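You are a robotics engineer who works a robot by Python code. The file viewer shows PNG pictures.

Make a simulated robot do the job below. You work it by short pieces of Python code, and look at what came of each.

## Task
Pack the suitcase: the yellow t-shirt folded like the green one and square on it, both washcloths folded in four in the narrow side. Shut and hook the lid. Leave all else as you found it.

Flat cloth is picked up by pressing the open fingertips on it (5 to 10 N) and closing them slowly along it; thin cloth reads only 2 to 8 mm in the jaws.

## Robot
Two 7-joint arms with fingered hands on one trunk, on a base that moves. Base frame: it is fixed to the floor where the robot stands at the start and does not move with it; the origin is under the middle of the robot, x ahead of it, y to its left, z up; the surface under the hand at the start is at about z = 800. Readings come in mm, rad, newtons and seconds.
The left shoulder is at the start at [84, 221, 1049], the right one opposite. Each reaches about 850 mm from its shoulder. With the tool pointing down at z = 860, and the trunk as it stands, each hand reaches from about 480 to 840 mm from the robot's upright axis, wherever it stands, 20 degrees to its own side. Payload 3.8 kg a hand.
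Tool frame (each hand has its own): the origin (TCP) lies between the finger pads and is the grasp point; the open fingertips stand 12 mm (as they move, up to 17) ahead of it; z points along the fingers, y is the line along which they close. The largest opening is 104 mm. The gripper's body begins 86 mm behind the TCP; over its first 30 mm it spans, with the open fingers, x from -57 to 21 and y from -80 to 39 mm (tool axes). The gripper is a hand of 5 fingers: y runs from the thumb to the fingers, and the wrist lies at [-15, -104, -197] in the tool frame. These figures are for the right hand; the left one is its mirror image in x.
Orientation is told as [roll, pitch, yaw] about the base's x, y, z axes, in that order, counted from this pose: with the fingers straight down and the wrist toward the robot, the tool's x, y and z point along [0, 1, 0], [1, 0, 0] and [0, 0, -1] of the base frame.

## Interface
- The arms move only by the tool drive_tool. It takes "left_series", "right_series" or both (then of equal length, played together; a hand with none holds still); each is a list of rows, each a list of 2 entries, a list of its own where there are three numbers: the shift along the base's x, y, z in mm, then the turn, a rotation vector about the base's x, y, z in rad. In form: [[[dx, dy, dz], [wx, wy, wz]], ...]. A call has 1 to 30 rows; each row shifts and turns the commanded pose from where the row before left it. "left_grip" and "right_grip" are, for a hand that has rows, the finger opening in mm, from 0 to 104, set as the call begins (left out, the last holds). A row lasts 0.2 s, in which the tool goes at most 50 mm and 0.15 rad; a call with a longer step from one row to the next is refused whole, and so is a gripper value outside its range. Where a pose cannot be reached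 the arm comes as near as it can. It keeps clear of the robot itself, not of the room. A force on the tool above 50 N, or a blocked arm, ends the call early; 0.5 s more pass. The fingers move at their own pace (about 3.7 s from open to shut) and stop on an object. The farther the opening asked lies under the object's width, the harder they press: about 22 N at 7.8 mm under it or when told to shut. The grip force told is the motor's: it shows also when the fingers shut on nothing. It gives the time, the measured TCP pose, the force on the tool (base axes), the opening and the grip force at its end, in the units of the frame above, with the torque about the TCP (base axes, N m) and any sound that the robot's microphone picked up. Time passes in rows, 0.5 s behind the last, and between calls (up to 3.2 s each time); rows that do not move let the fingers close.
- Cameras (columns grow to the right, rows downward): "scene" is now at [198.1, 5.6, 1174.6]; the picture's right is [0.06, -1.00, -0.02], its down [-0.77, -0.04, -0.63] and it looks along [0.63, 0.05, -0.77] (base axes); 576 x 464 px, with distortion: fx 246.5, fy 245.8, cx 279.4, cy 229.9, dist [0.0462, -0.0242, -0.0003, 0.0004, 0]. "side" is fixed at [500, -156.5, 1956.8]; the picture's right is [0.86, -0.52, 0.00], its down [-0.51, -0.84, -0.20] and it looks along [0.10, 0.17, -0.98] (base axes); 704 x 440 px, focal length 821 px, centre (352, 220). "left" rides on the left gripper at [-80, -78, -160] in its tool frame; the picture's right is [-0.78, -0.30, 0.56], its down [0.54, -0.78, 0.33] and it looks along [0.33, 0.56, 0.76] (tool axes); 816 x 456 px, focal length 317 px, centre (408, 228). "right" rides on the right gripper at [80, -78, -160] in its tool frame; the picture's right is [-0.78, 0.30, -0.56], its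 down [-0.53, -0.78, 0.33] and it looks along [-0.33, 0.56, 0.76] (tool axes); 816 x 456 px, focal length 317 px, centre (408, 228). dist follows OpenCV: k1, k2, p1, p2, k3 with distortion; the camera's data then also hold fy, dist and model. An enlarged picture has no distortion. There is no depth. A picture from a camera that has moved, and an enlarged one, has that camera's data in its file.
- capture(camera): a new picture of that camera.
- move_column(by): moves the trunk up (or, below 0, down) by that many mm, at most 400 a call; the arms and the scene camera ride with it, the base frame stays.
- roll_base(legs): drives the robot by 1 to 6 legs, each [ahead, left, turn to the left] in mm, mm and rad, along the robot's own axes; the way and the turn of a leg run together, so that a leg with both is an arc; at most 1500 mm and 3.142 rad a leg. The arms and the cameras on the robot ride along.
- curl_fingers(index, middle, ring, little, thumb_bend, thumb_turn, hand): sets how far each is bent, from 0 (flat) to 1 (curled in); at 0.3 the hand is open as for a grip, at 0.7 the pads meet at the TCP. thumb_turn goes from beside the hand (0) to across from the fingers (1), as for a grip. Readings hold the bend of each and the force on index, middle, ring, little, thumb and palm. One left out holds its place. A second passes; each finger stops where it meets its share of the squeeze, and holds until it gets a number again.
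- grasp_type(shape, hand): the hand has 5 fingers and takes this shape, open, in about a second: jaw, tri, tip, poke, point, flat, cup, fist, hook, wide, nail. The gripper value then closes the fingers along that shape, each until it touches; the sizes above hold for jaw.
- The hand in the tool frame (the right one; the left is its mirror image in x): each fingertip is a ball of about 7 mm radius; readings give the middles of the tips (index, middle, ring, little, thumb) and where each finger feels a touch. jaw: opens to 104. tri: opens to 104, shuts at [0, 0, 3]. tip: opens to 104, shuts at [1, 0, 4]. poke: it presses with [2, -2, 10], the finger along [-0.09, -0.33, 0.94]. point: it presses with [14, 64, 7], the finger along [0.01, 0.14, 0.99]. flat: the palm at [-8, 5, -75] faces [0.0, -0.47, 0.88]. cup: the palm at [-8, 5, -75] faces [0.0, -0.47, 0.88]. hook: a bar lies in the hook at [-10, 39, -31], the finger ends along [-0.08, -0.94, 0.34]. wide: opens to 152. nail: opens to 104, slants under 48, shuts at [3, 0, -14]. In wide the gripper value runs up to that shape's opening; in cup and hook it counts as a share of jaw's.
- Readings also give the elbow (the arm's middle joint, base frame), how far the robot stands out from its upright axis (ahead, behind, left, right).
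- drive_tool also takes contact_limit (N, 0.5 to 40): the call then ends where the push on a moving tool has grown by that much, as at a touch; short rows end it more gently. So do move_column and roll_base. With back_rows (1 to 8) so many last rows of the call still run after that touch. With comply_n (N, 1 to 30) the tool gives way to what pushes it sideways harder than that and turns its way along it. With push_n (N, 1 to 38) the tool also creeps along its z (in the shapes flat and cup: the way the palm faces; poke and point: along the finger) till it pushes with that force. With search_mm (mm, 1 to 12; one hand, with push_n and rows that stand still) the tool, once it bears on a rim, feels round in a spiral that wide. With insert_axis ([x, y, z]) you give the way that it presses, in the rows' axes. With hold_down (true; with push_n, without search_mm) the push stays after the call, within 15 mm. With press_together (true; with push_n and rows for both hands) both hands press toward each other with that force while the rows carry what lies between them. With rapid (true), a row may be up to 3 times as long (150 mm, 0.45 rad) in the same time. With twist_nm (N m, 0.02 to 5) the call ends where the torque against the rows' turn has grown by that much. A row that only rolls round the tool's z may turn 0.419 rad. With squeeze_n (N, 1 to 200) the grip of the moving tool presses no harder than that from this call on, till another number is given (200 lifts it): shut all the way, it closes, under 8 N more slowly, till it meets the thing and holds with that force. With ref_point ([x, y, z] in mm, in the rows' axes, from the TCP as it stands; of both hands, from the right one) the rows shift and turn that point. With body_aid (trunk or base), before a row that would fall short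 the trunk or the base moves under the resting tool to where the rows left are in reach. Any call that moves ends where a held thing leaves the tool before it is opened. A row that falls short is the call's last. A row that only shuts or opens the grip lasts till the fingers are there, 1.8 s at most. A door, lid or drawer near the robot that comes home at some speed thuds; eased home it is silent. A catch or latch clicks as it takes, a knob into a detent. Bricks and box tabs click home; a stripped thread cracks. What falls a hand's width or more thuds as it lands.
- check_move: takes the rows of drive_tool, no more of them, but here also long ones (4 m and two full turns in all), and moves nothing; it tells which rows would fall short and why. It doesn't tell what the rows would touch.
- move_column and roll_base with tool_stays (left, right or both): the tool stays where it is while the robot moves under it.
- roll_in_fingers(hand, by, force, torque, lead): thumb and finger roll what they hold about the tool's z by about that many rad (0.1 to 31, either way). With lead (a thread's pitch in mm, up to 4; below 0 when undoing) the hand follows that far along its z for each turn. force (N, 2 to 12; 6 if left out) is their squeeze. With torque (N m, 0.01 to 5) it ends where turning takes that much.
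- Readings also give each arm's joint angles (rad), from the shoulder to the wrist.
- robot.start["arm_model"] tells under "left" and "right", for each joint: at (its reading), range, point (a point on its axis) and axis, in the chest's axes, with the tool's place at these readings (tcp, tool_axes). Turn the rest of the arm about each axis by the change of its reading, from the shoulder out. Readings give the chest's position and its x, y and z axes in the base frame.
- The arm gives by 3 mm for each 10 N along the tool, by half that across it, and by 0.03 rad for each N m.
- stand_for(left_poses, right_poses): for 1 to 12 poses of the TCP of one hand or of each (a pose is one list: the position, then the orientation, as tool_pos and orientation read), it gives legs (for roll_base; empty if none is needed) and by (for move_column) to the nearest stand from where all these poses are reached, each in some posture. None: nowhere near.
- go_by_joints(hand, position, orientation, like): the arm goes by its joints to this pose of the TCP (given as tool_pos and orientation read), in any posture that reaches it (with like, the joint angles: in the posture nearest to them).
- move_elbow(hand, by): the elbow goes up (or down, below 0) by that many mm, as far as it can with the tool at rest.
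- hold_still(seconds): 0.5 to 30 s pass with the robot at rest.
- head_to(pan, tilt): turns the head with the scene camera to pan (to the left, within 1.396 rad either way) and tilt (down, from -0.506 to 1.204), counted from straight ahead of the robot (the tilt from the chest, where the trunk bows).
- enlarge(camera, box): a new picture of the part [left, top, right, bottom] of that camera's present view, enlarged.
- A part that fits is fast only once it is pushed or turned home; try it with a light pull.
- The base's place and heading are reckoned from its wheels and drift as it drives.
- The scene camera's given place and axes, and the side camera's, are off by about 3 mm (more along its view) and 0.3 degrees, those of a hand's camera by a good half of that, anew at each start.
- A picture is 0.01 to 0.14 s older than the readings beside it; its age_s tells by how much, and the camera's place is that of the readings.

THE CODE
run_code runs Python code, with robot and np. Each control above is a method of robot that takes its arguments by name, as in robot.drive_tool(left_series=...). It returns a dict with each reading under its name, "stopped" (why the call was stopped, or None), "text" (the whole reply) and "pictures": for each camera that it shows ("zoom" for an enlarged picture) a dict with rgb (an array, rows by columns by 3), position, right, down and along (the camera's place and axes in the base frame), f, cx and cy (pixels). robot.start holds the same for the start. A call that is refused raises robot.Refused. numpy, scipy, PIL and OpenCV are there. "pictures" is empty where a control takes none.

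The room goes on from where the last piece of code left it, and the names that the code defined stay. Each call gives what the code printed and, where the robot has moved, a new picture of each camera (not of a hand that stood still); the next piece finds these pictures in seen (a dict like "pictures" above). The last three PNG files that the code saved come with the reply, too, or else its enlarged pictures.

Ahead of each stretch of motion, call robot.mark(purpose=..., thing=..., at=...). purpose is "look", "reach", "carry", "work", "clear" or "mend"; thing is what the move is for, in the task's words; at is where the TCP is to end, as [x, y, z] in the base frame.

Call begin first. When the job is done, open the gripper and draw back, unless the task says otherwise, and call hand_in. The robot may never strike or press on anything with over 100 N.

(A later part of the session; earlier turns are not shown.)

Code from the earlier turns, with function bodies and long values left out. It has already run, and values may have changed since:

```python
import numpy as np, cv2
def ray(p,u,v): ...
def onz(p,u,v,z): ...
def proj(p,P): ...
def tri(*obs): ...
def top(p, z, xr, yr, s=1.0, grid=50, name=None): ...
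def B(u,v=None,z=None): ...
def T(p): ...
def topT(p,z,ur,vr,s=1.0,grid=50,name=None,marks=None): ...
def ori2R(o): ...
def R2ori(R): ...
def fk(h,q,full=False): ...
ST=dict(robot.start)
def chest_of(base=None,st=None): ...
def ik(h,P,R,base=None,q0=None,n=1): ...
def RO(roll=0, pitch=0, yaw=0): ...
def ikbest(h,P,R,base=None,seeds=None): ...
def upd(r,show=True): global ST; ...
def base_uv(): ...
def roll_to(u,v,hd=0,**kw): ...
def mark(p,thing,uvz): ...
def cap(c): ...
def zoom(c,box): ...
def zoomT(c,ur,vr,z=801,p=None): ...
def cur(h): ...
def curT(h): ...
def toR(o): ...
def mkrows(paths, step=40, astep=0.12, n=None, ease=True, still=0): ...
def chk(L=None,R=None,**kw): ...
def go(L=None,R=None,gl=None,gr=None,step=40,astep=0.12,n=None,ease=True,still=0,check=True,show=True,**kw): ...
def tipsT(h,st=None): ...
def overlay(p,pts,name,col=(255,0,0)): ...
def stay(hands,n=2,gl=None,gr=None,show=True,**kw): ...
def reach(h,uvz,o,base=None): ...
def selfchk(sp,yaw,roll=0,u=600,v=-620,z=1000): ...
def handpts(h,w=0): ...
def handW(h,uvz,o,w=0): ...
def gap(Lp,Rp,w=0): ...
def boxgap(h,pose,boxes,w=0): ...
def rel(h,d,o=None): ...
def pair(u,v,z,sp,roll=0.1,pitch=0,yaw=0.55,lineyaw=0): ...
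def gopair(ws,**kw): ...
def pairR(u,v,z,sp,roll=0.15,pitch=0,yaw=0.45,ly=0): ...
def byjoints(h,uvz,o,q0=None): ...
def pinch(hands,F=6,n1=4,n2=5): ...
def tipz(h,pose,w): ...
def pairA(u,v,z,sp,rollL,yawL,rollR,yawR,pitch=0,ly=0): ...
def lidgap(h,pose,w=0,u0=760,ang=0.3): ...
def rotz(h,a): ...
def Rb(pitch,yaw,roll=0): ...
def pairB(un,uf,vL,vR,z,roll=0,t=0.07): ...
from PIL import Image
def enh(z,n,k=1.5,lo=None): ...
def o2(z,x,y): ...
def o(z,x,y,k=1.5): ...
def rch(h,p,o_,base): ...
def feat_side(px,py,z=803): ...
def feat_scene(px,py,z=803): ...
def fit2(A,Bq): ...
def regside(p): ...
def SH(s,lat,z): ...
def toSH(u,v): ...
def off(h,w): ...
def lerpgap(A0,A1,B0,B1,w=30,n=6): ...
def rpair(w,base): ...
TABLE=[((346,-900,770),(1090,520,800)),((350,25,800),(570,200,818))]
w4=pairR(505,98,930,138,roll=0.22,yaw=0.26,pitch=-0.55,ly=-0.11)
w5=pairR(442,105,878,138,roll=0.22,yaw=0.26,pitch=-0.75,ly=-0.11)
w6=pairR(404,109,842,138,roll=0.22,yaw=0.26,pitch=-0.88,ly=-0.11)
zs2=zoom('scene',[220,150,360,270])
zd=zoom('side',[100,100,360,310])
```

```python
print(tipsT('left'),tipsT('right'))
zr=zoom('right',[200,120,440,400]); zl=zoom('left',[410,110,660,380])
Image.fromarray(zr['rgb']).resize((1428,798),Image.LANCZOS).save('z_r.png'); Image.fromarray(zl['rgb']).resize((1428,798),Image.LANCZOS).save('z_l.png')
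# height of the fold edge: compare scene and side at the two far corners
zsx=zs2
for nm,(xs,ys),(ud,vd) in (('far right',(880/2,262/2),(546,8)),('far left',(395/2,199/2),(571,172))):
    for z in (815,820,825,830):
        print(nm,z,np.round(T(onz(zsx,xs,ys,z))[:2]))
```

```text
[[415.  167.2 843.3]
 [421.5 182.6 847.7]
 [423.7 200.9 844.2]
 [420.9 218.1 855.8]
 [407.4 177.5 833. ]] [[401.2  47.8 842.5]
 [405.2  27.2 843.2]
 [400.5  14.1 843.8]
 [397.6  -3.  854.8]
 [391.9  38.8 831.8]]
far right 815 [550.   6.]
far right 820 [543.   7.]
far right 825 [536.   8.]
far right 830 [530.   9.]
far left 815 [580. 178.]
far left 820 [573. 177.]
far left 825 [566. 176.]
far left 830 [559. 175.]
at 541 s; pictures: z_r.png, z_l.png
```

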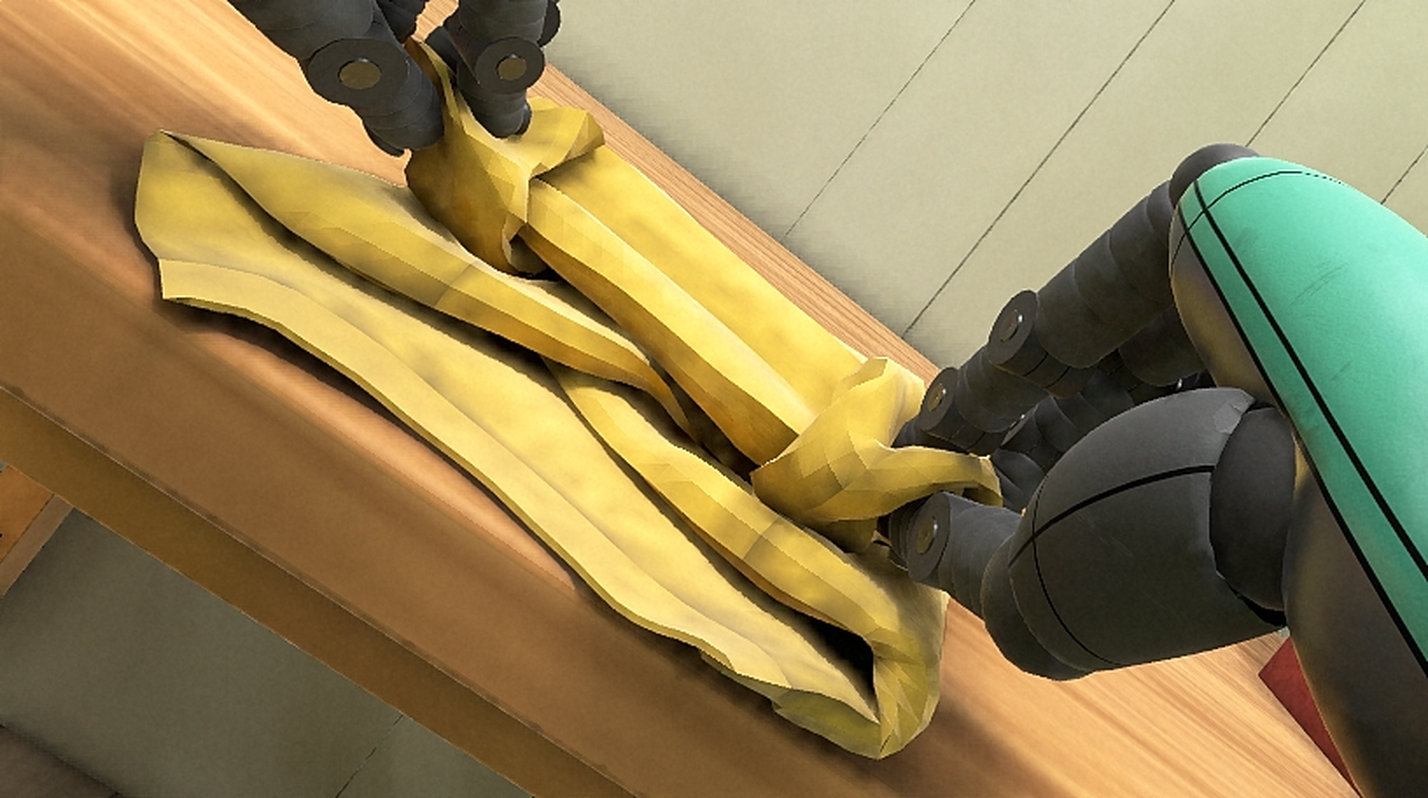

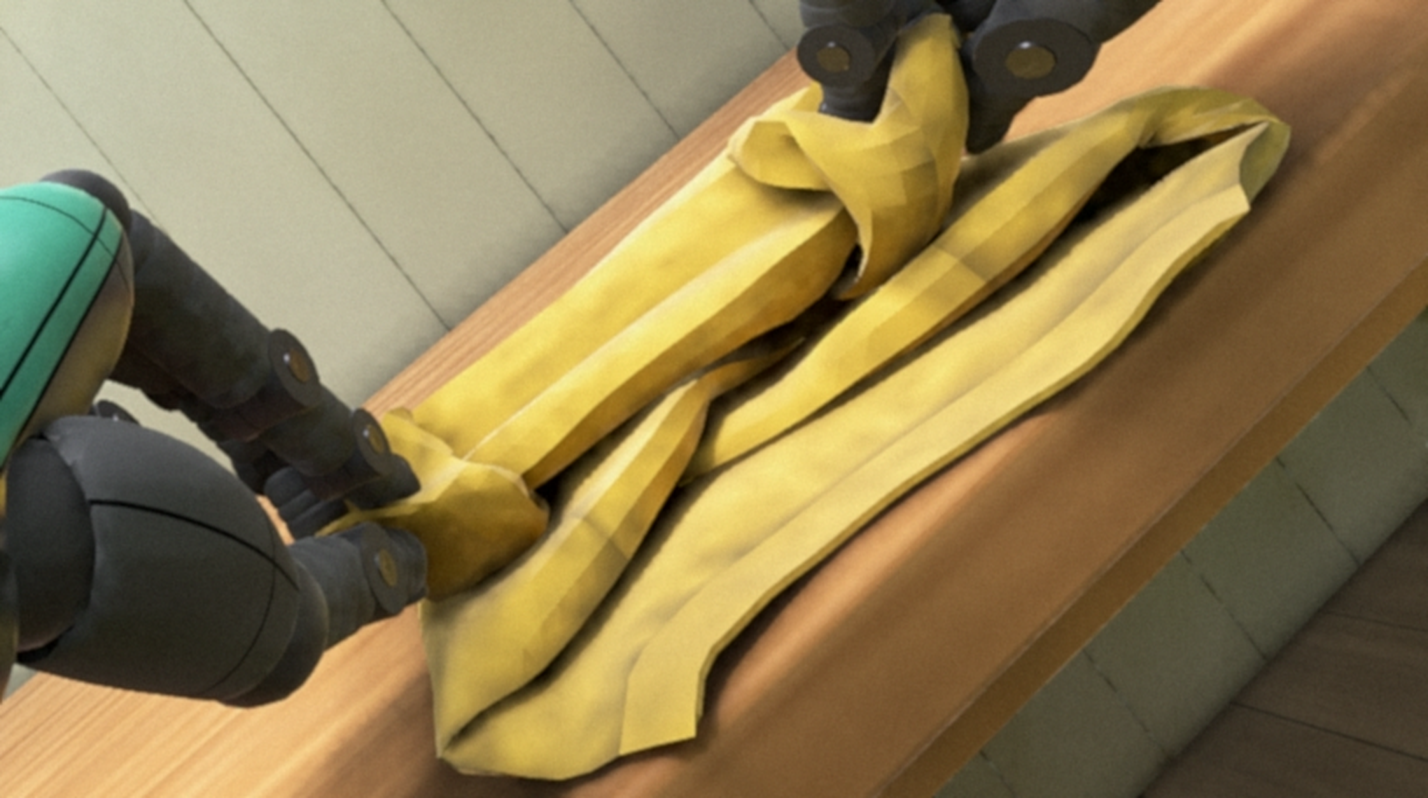

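```python
def thumbpair(u,v,z,sp,w,**k):
    ws=pairR(u,v,z,sp,**k); out=[]
    for p,R in ws:
        t=T(R@np.array([0,-(w/2+7),3.]))-T(np.zeros(3)); out.append((tuple(np.array(p)-t),R))
    return tuple(out)
def fingers_of(h,pose,w):
    p,R=pose; sx=1 if h=='right' else -1
    return np.round([np.array(p)+T(R@np.array([sx*x,w/2+7,z_]))-T(np.zeros(3)) for x,z_ in ((6,3.5),(-11,4),(-28,0))],1)
k=dict(roll=0.22,yaw=0.26,ly=-0.11)
s0=pairR(403,103,842,138,pitch=-0.88,**k)
s1=thumbpair(399,102,834,139,28,pitch=-0.8,**k)
s2=thumbpair(399,102,835,139,58,pitch=-0.55,**k)
s3=thumbpair(399,102,837,137,58,pitch=0.0,**k)
print(fingers_of('left',s2[0],58),fingers_of('left',s3[0],58),fingers_of('right',s3[1],58),gap(*s3,58))
mark('work','yellow t-shirt',s3[1][0])
r=gopair([s0],n=2,show=False)
r=gopair([s1,s2],n=10,ease=False,gl=58,gr=58)
r=gopair([s3],n=7)
print(tipsT('left'),tipsT('right'))
zr=zoom('right',[170,100,440,420]); zl=zoom('left',[390,100,660,400])
Image.fromarray(zr['rgb']).resize((1428,798),Image.LANCZOS).save('z_r.png'); Image.fromarray(zl['rgb']).resize((1428,798),Image.LANCZOS).save('z_l.png')
```

```text
[[459.2 141.3 874.7]
 [466.7 156.5 873.5]
 [472.1 172.9 876. ]] [[471.5 138.9 841.8]
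 [477.6 154.3 837.7]
 [483.8 170.6 838.1]] [[461.7  50.1 841.8]
 [464.3  33.8 837.7]
 [466.8  16.5 838.1]] 27.7
t=544.6 stop=None
  l uvz=[431.6 159.1 857.8] ori=[-0.06 -0.59 -0.41] F=[-0.2  0.4  0. ] w=56.6 ff=0.0
  r uvz=[418.9  38.4 857.7] ori=[ 0.06 -0.59  0.2 ] F=[-0.   1.   0.7] w=57.5 ff=0.1
  | left joints allow a turn about the tool's z of: [0.524, -1.745]
  | right joints allow a turn about the tool's z of: [1.92, -5.934]
t=546.4 stop=None
  l uvz=[440.3 158.3 841.7] ori=[-0.21 -0.06 -0.36] F=[-0.5 -0.4 -0.2] w=56.6 ff=0.1
  r uvz=[428.1  39.2 842.1] ori=[ 0.21 -0.06  0.15] F=[-0.5  0.2  0.1] w=57.5 ff=0.0
  | left joints allow a turn about the tool's z of: [1.745, -2.443]
  | right joints allow a turn about the tool's z of: [2.443, -2.269]
[[471.6 139.7 841.4]
 [477.7 154.1 837.6]
 [484.8 170.1 837.7]
 [492.6 185.9 846.7]
 [406.4 171.  836.8]] [[462.6  51.3 841.7]
 [465.2  35.1 838.1]
 [468.   18.6 837.1]
 [472.8   1.1 847.4]
 [391.3  34.3 837.2]]
at 546 s; pictures: scene, right, left, side, z_r.png, z_l.png
```

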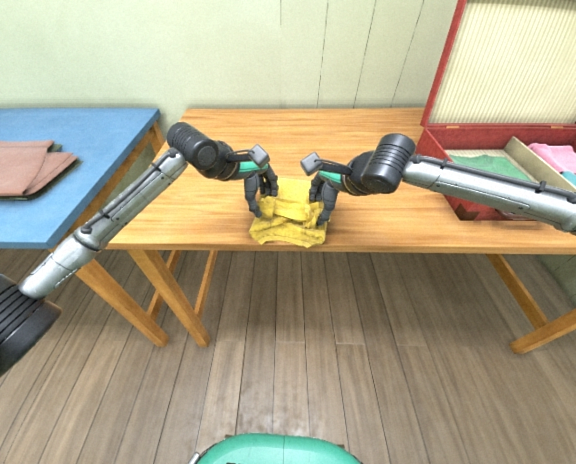

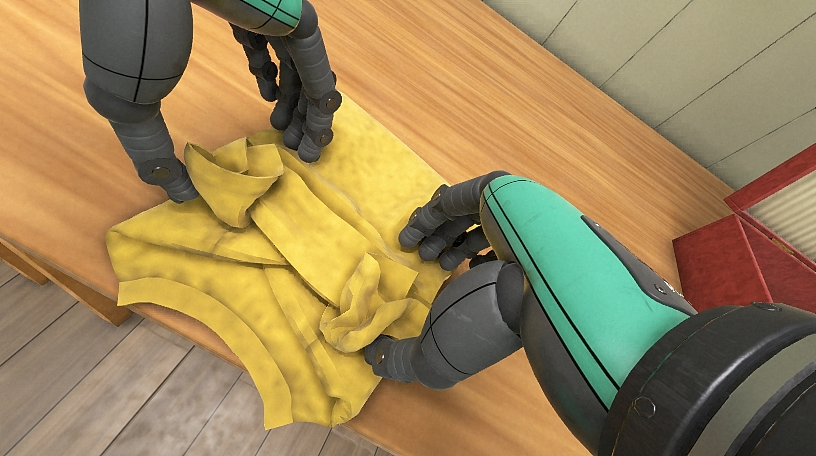

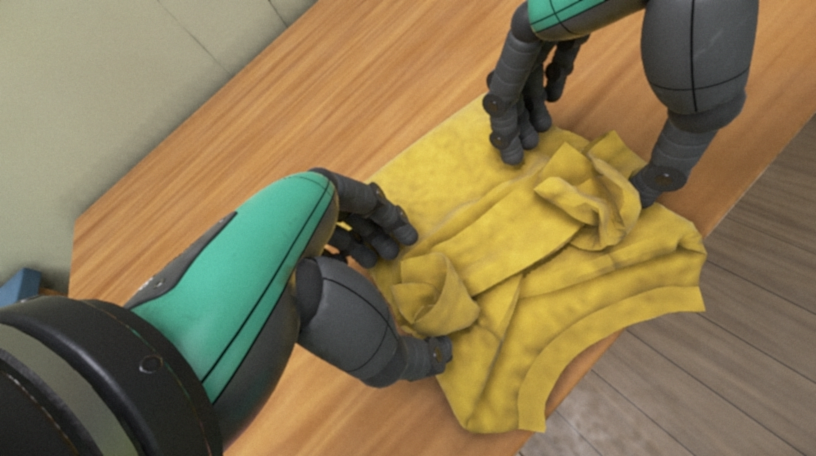

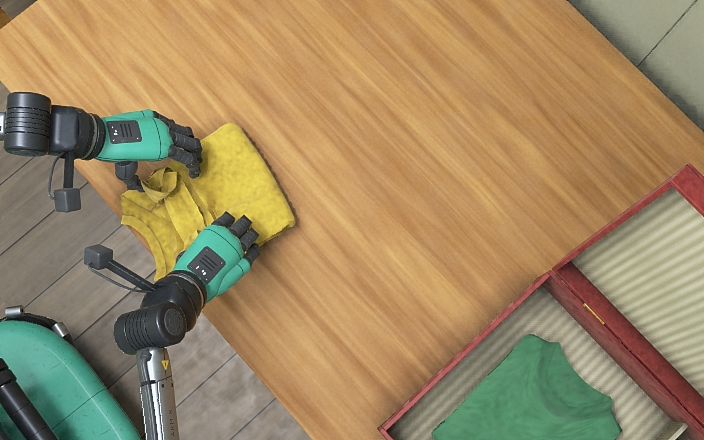

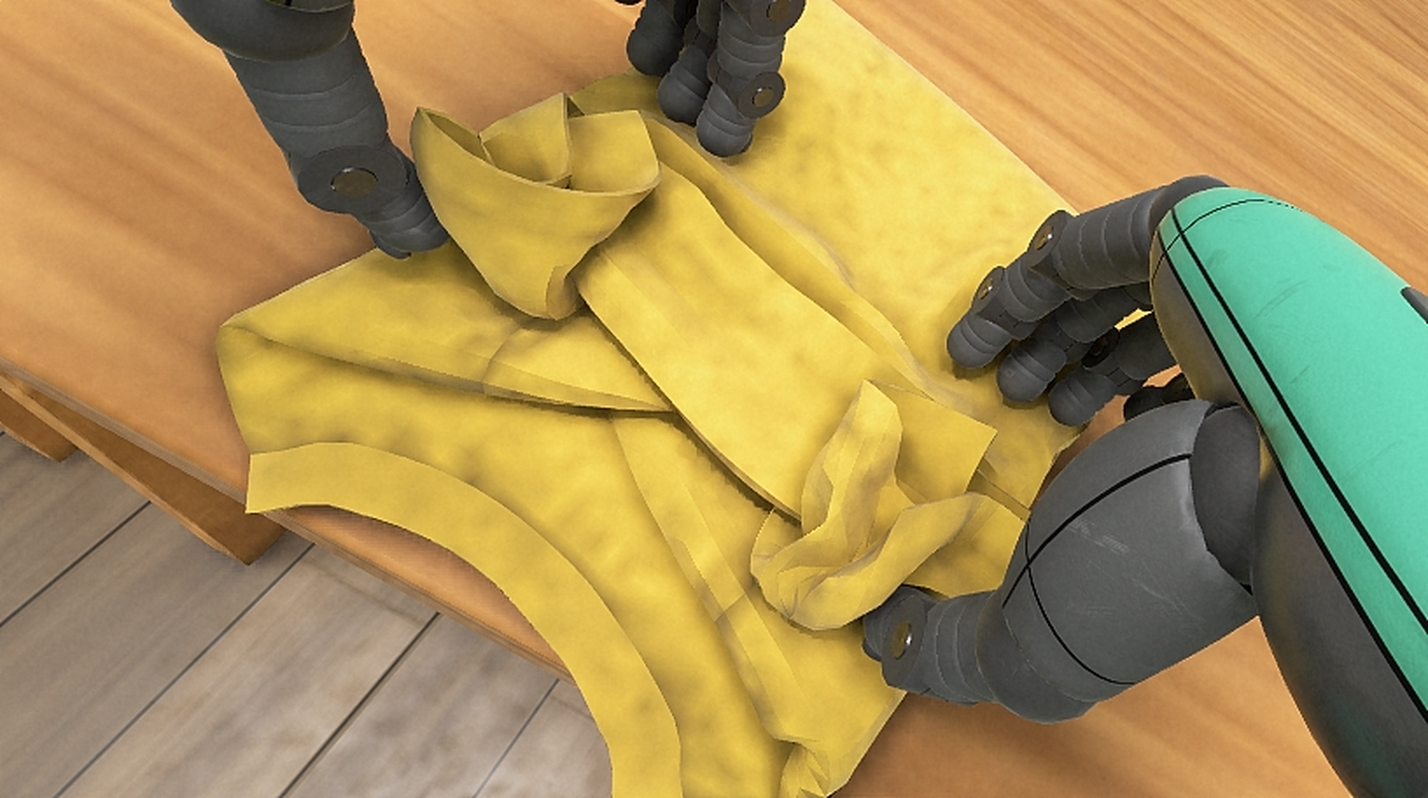

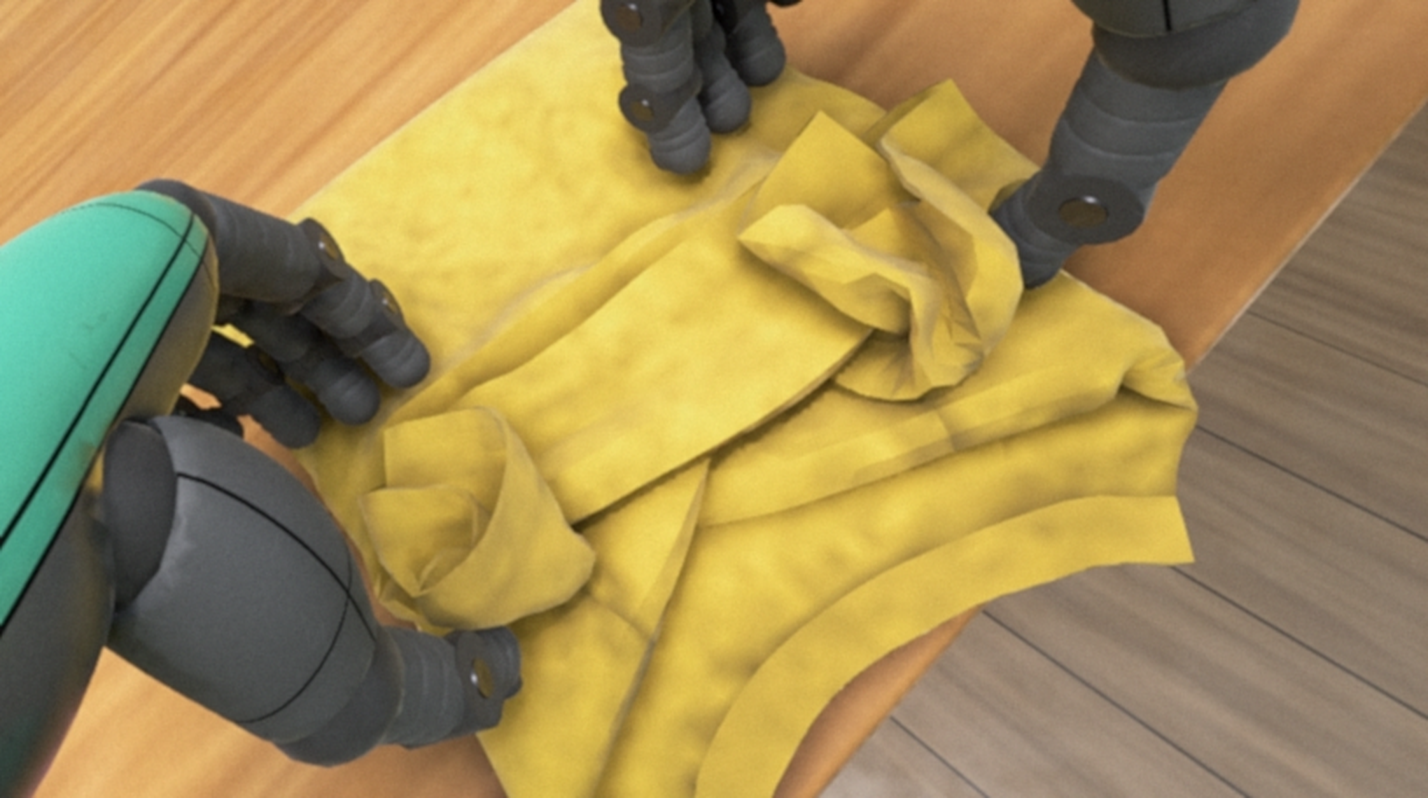

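```python
ax=np.array([-0.994,0.11,0])
r=go(L=[rel('left',ax*8+[0,0,-4]),rel('left',ax*65+[0,2,-5])],R=[rel('right',ax*8+[0,0,-4]),rel('right',ax*65+[0,-2,-5])],n=9,ease=False)
zr=zoom('right',[170,60,480,420]); zl=zoom('left',[350,60,660,400])
Image.fromarray(zr['rgb']).resize((1428,798),Image.LANCZOS).save('z_r.png'); Image.fromarray(zl['rgb']).resize((1428,798),Image.LANCZOS).save('z_l.png')
```

```text
t=548.8 stop=None
  l uvz=[376.  167.6 836.9] ori=[-0.22 -0.06 -0.36] F=[-0.3 -0.1  0.1] w=56.6 ff=0.0
  r uvz=[363.   43.8 837.4] ori=[ 0.21 -0.06  0.15] F=[0.3 0.7 0.3] w=57.5 ff=0.1
  | left joints allow a turn about the tool's z of: [3.316, -2.443]
  | right joints allow a turn about the tool's z of: [2.094, -3.665]
at 549 s; pictures: scene, right, left, side, z_r.png, z_l.png
```

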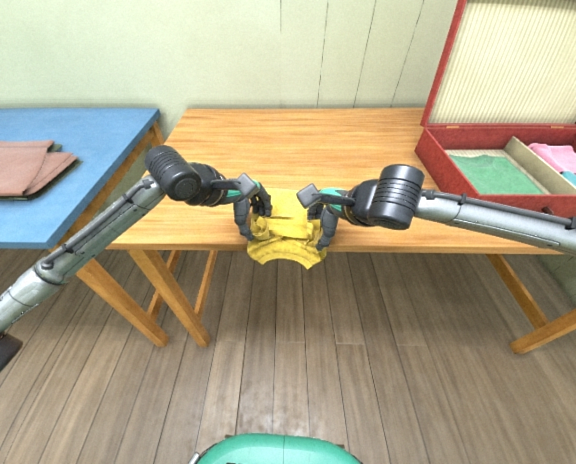

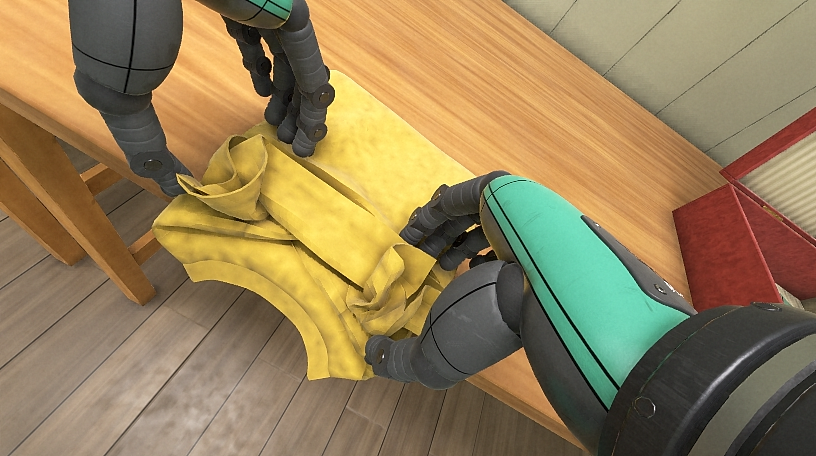

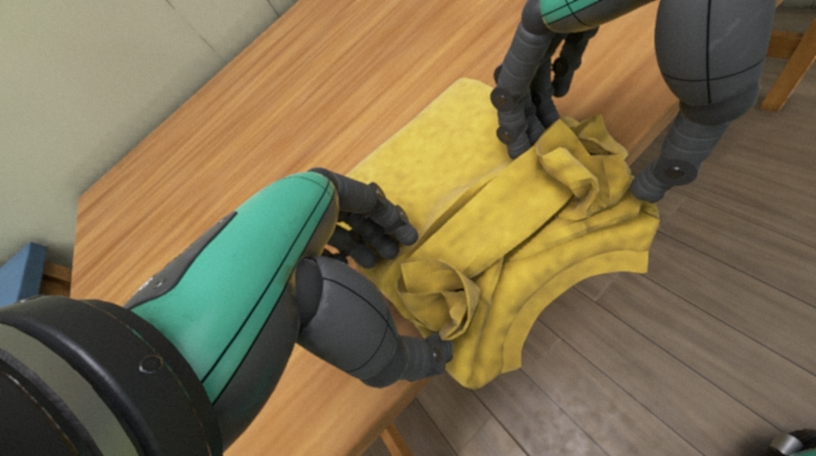

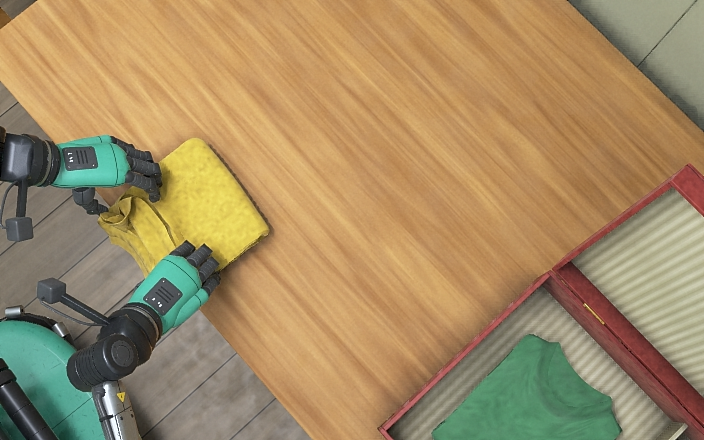

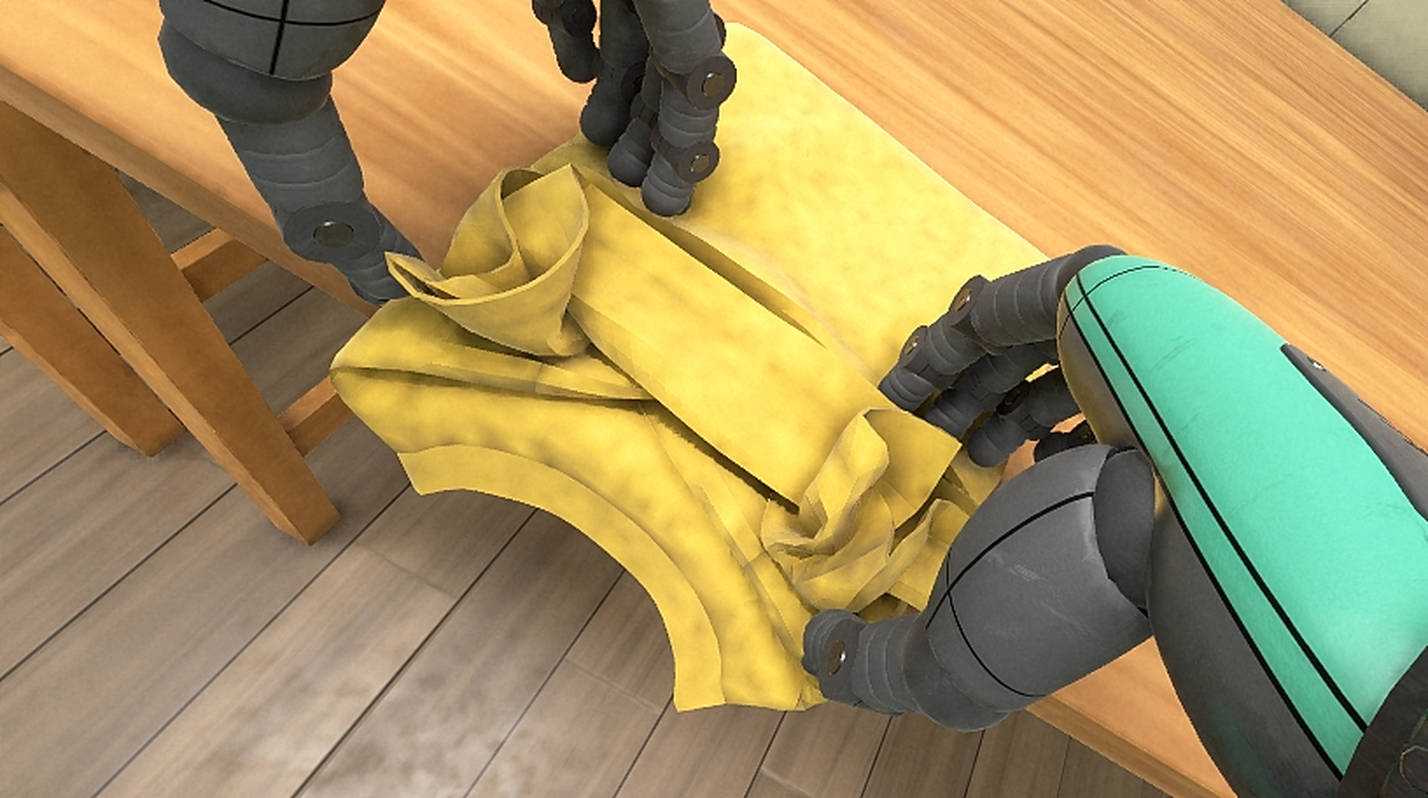

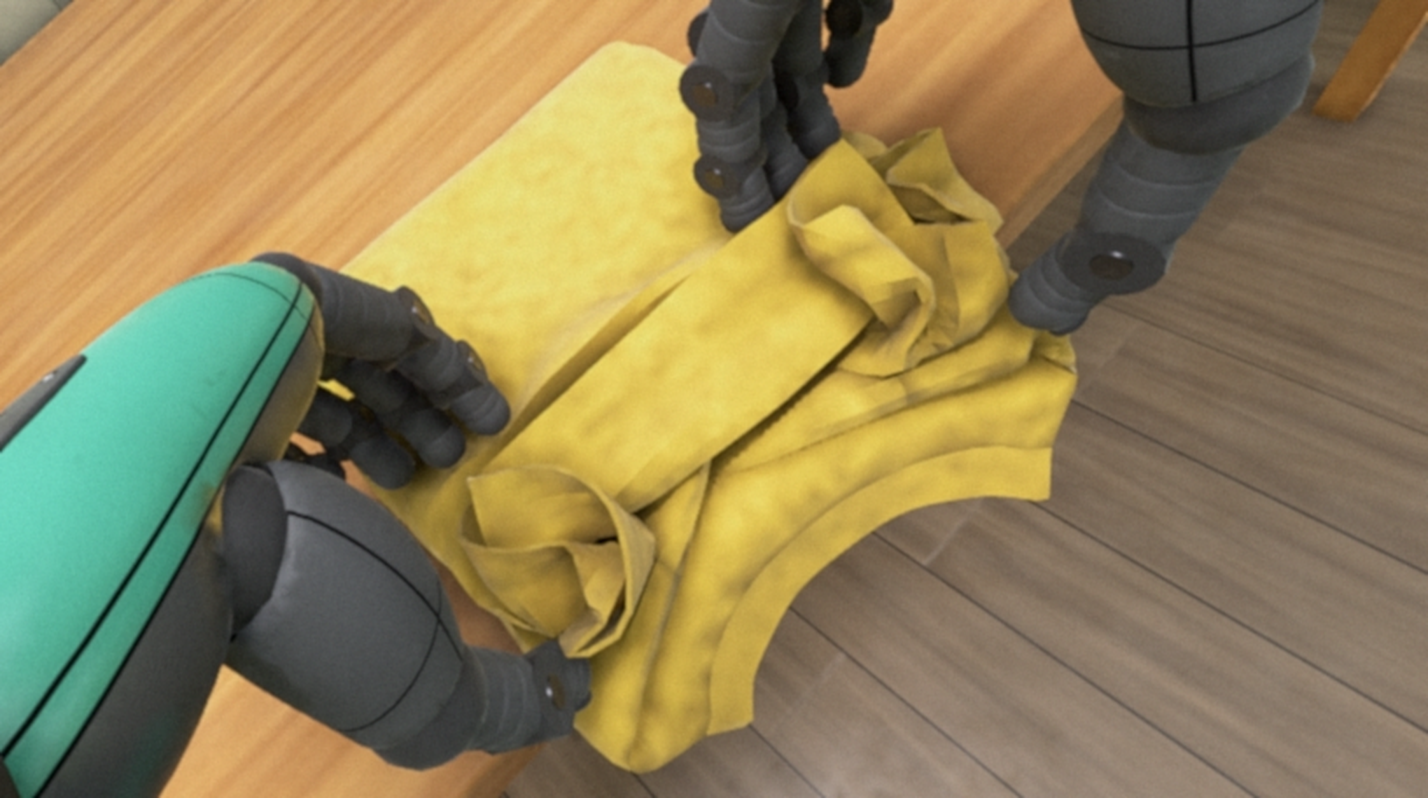

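```python
zd=zoom('side',[70,100,330,310]); a=topT(regside(zd),815,(270,600),(-20,230),2.6,grid=20,name='t_d.png')
zs2=zoom('scene',[230,165,350,285]); Image.fromarray(zs2['rgb']).resize((1152,922),Image.LANCZOS).save('z_s.png')
k=1.75
def o(z,x,y): return (z,x/k,y/k)
pts={'tipL':[o(zr,421,495),o(zl,520,0)],}
pts={'collar tip L':[o(zr,421,495),(seen['left'],522,369)],'collar tip R':[o(zr,678,711),o(zl,1050,499)],'corner L':[o(zr,330,372),o(zl,640,772)],'corner R':[o(zr,812,708),o(zl,1075,365)],
'margin corner R':[o(zr,962,444),o(zl,843,138)],'sleeve cross':[o(zr,645,400),o(zl,710,463)],'rosetteL top':[o(zr,571,164),o(zl,469,479)],'rosetteR top':[o(zr,860,410),o(zl,787,205)]}
for n,ob in pts.items():
    r_=tri(*ob); print(n,np.round(T(r_[0])),r_[1])
print(tipsT('left'),tipsT('right'))
```

```text
collar tip L [316. 155. 772.] [1.8, 1.8]
collar tip R [302.  58. 782.] [1.7, 1.7]
corner L [322. 183. 805.] [2.5, 2.5]
corner R [318.  27. 793.] [2.0, 2.0]
margin corner R [381.  35. 854.] [1.6, 1.6]
sleeve cross [359. 115. 817.] [1.1, 1.1]
rosetteL top [388. 164. 850.] [1.8, 1.8]
rosetteR top [371.  64. 859.] [1.2, 1.2]
[[407.3 149.  836.6]
 [413.4 163.3 832.8]
 [420.5 179.4 832.8]
 [428.3 195.2 841.7]
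 [342.1 180.3 832. ]] [[397.5  55.9 837.1]
 [400.2  39.7 833.5]
 [402.9  23.1 832.5]
 [407.7   5.6 842.8]
 [326.2  38.9 832.3]]
at 550 s; pictures: t_d.png, z_s.png
```

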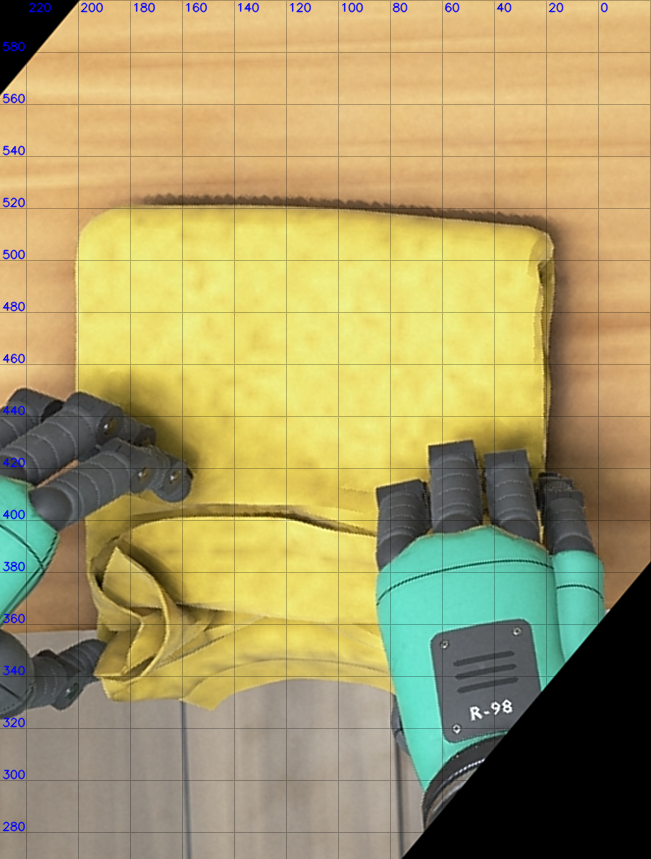

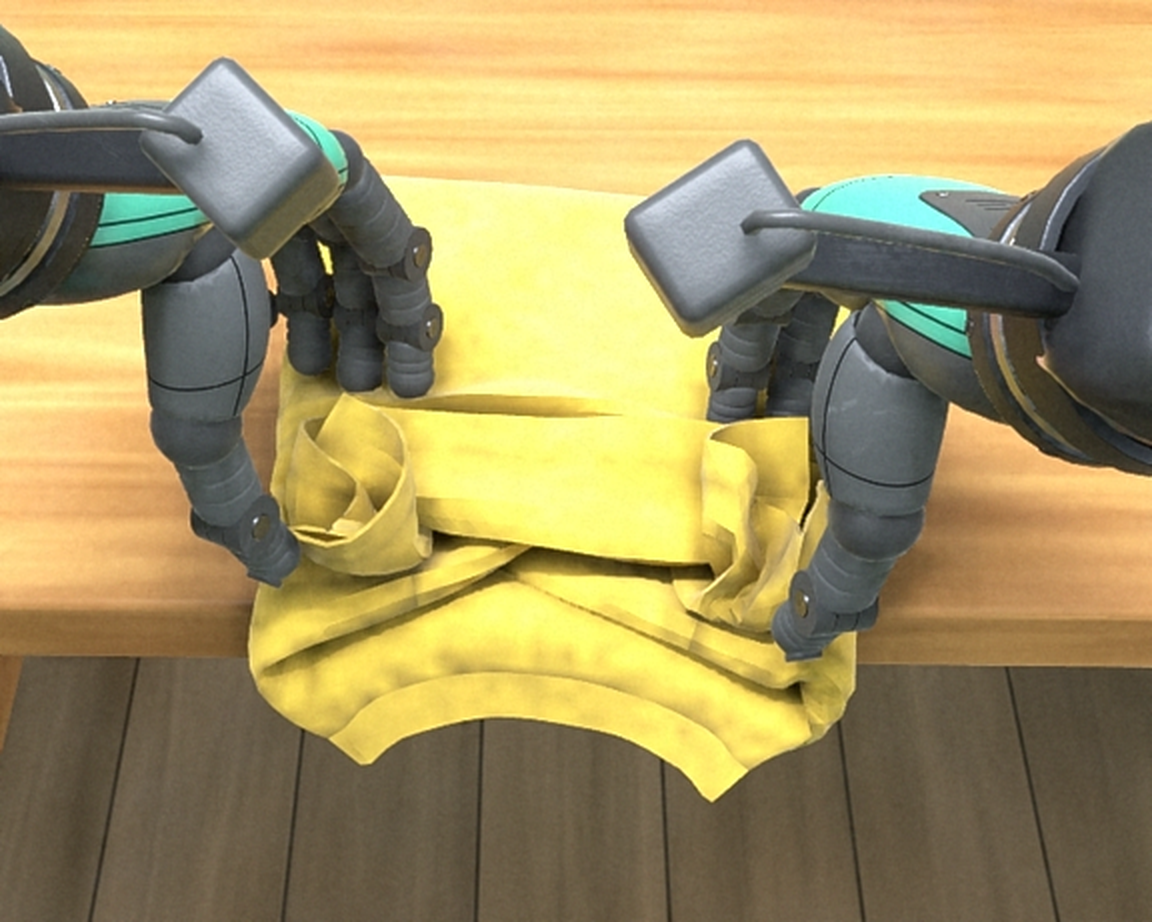

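```python
ax=np.array([-1,0.02,0])
r=go(L=[rel('left',(0,0,8)),rel('left',ax*35+[0,0,13])],R=[rel('right',(0,0,8)),rel('right',ax*30+[0,0,12])],n=7,ease=False)
zd=zoom('side',[70,100,330,310]); a=topT(regside(zd),815,(270,600),(-20,230),2.6,grid=20,name='t_d.png')
zr=zoom('right',[170,60,480,420]); zl=zoom('left',[350,60,660,400])
Image.fromarray(zr['rgb']).resize((1428,798),Image.LANCZOS).save('z_r.png'); Image.fromarray(zl['rgb']).resize((1428,798),Image.LANCZOS).save('z_l.png')
```

```text
t=551.3 stop=None
  l uvz=[340.5 168.5 850. ] ori=[-0.22 -0.06 -0.36] F=[-0.3  0.3 -0.5] w=56.6 ff=0.0
  r uvz=[332.8  43.7 848.7] ori=[ 0.21 -0.06  0.15] F=[-0.2  0.9  0.1] w=57.7 ff=0.0
  | left joints allow a turn about the tool's z of: [3.491, -2.269]
  | right joints allow a turn about the tool's z of: [1.92, -3.84]
at 552 s; pictures: scene, right, left, side, t_d.png, z_r.png, z_l.png
```

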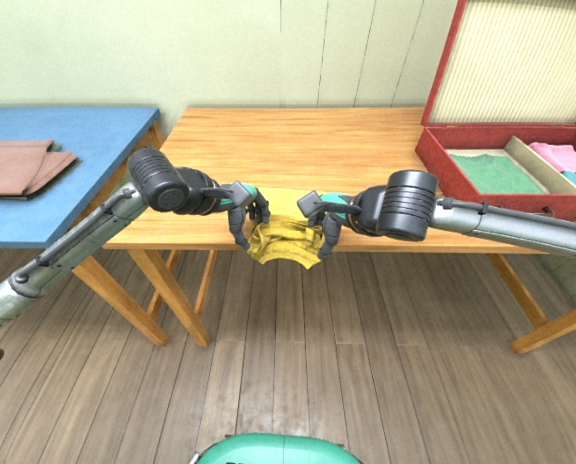

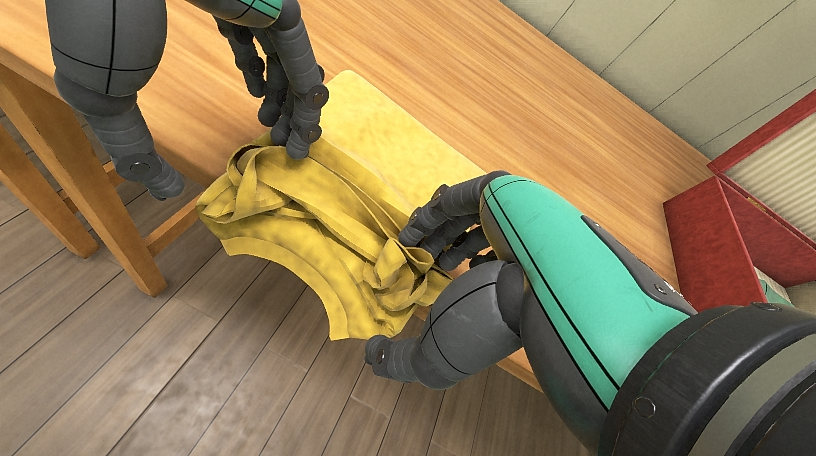

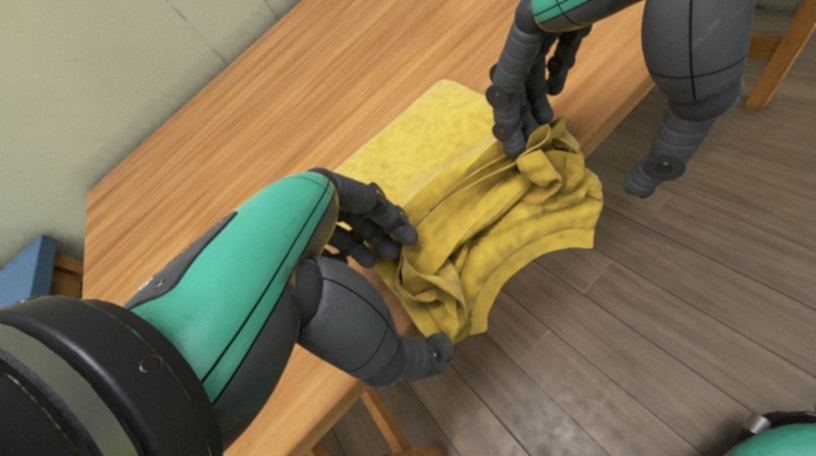

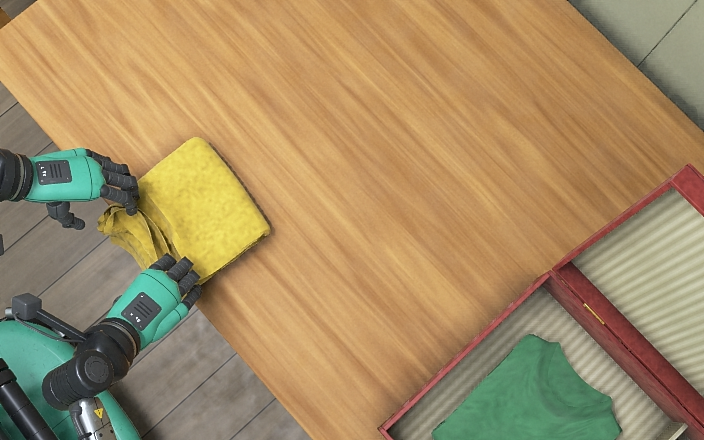

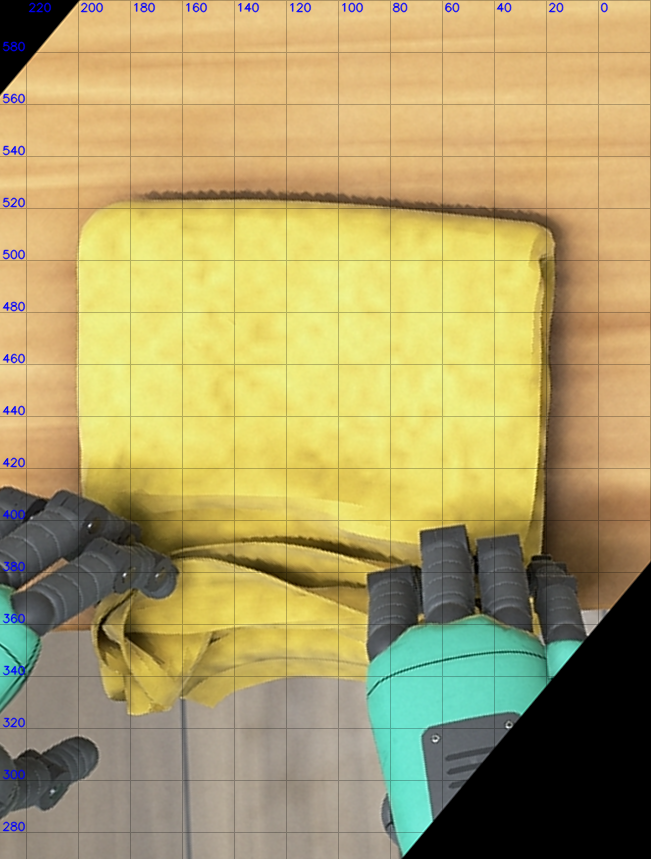

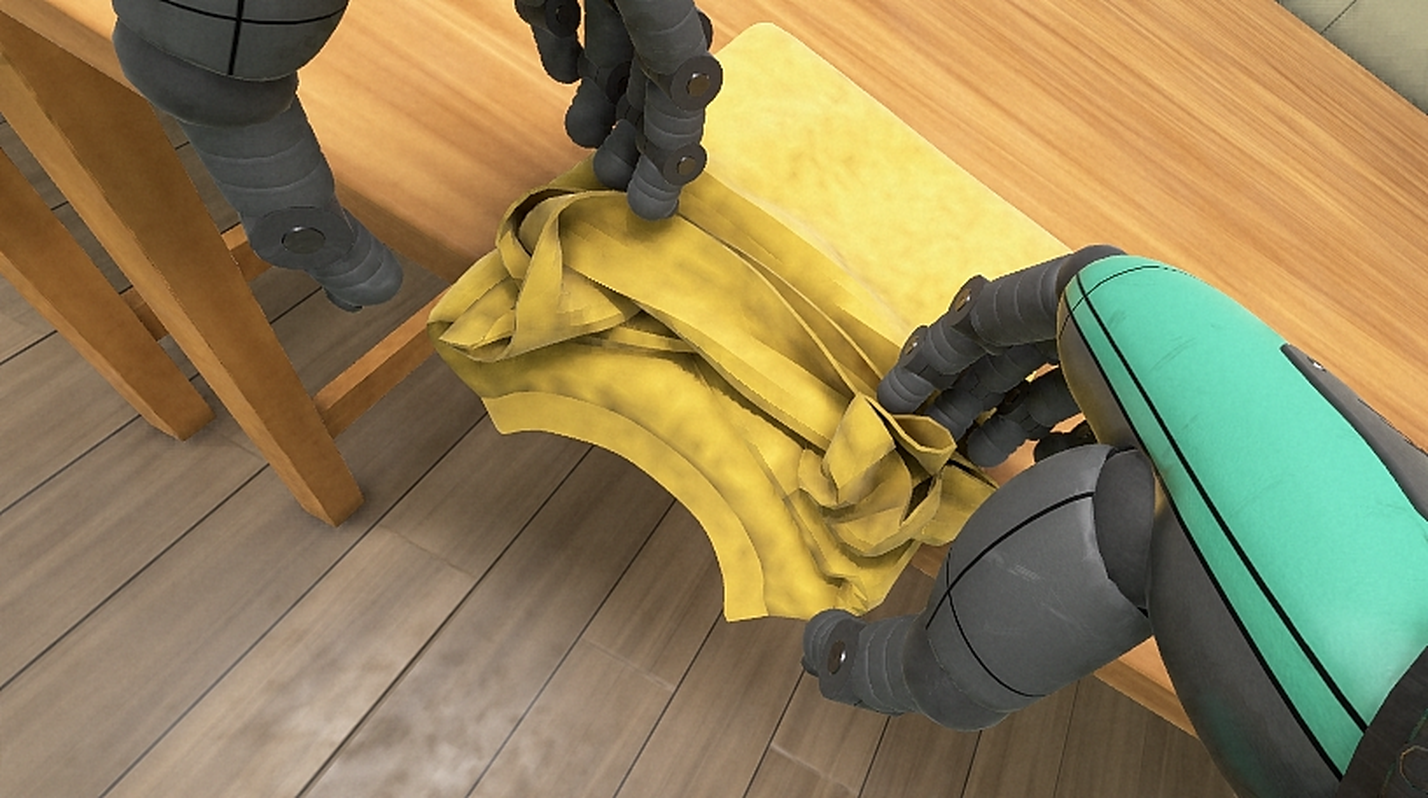

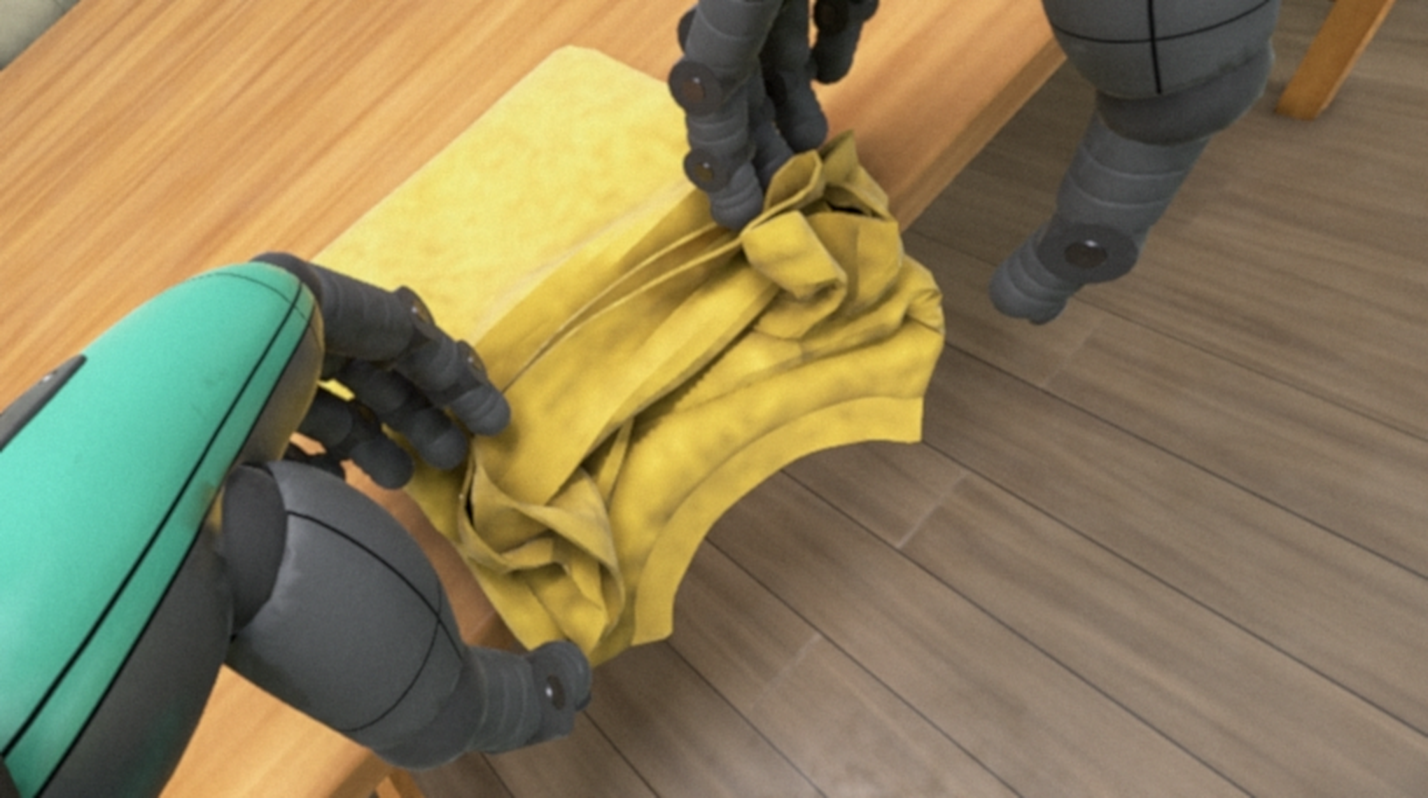

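```python
r=go(L=[rel('left',(0,0,-7)),rel('left',ax*32+[0,0,-14])],R=[rel('right',(-3,0,-4)),rel('right',ax*30+[0,0,-12])],n=7,ease=False)
print(tipsT('left'),tipsT('right'))
zd=zoom('side',[70,100,330,310]); a=topT(regside(zd),815,(270,600),(-20,230),2.6,grid=20,name='t_d.png')
zr=zoom('right',[170,60,480,420]); zl=zoom('left',[350,60,660,400])
Image.fromarray(zr['rgb']).resize((1428,798),Image.LANCZOS).save('z_r.png'); Image.fromarray(zl['rgb']).resize((1428,798),Image.LANCZOS).save('z_l.png')
```

```text
t=553.3 stop=None
  l uvz=[309.1 169.  835.9] ori=[-0.22 -0.06 -0.36] F=[-0.2  0.1  0. ] w=56.6 ff=0.1
  r uvz=[303.3  44.7 837.5] ori=[ 0.21 -0.06  0.15] F=[-0.3  0.6  0.1] w=57.7 ff=0.0
  | left joints allow a turn about the tool's z of: [3.665, -2.094]
  | right joints allow a turn about the tool's z of: [1.745, -4.014]
[[340.4 150.4 835.6]
 [346.5 164.7 831.8]
 [353.6 180.7 831.8]
 [361.4 196.5 840.7]
 [275.2 181.7 831. ]] [[337.9  56.8 837.2]
 [340.5  40.6 833.6]
 [343.2  24.  832.7]
 [348.    6.6 843. ]
 [266.6  39.8 832.4]]
at 553 s; pictures: scene, right, left, side, t_d.png, z_r.png, z_l.png
```

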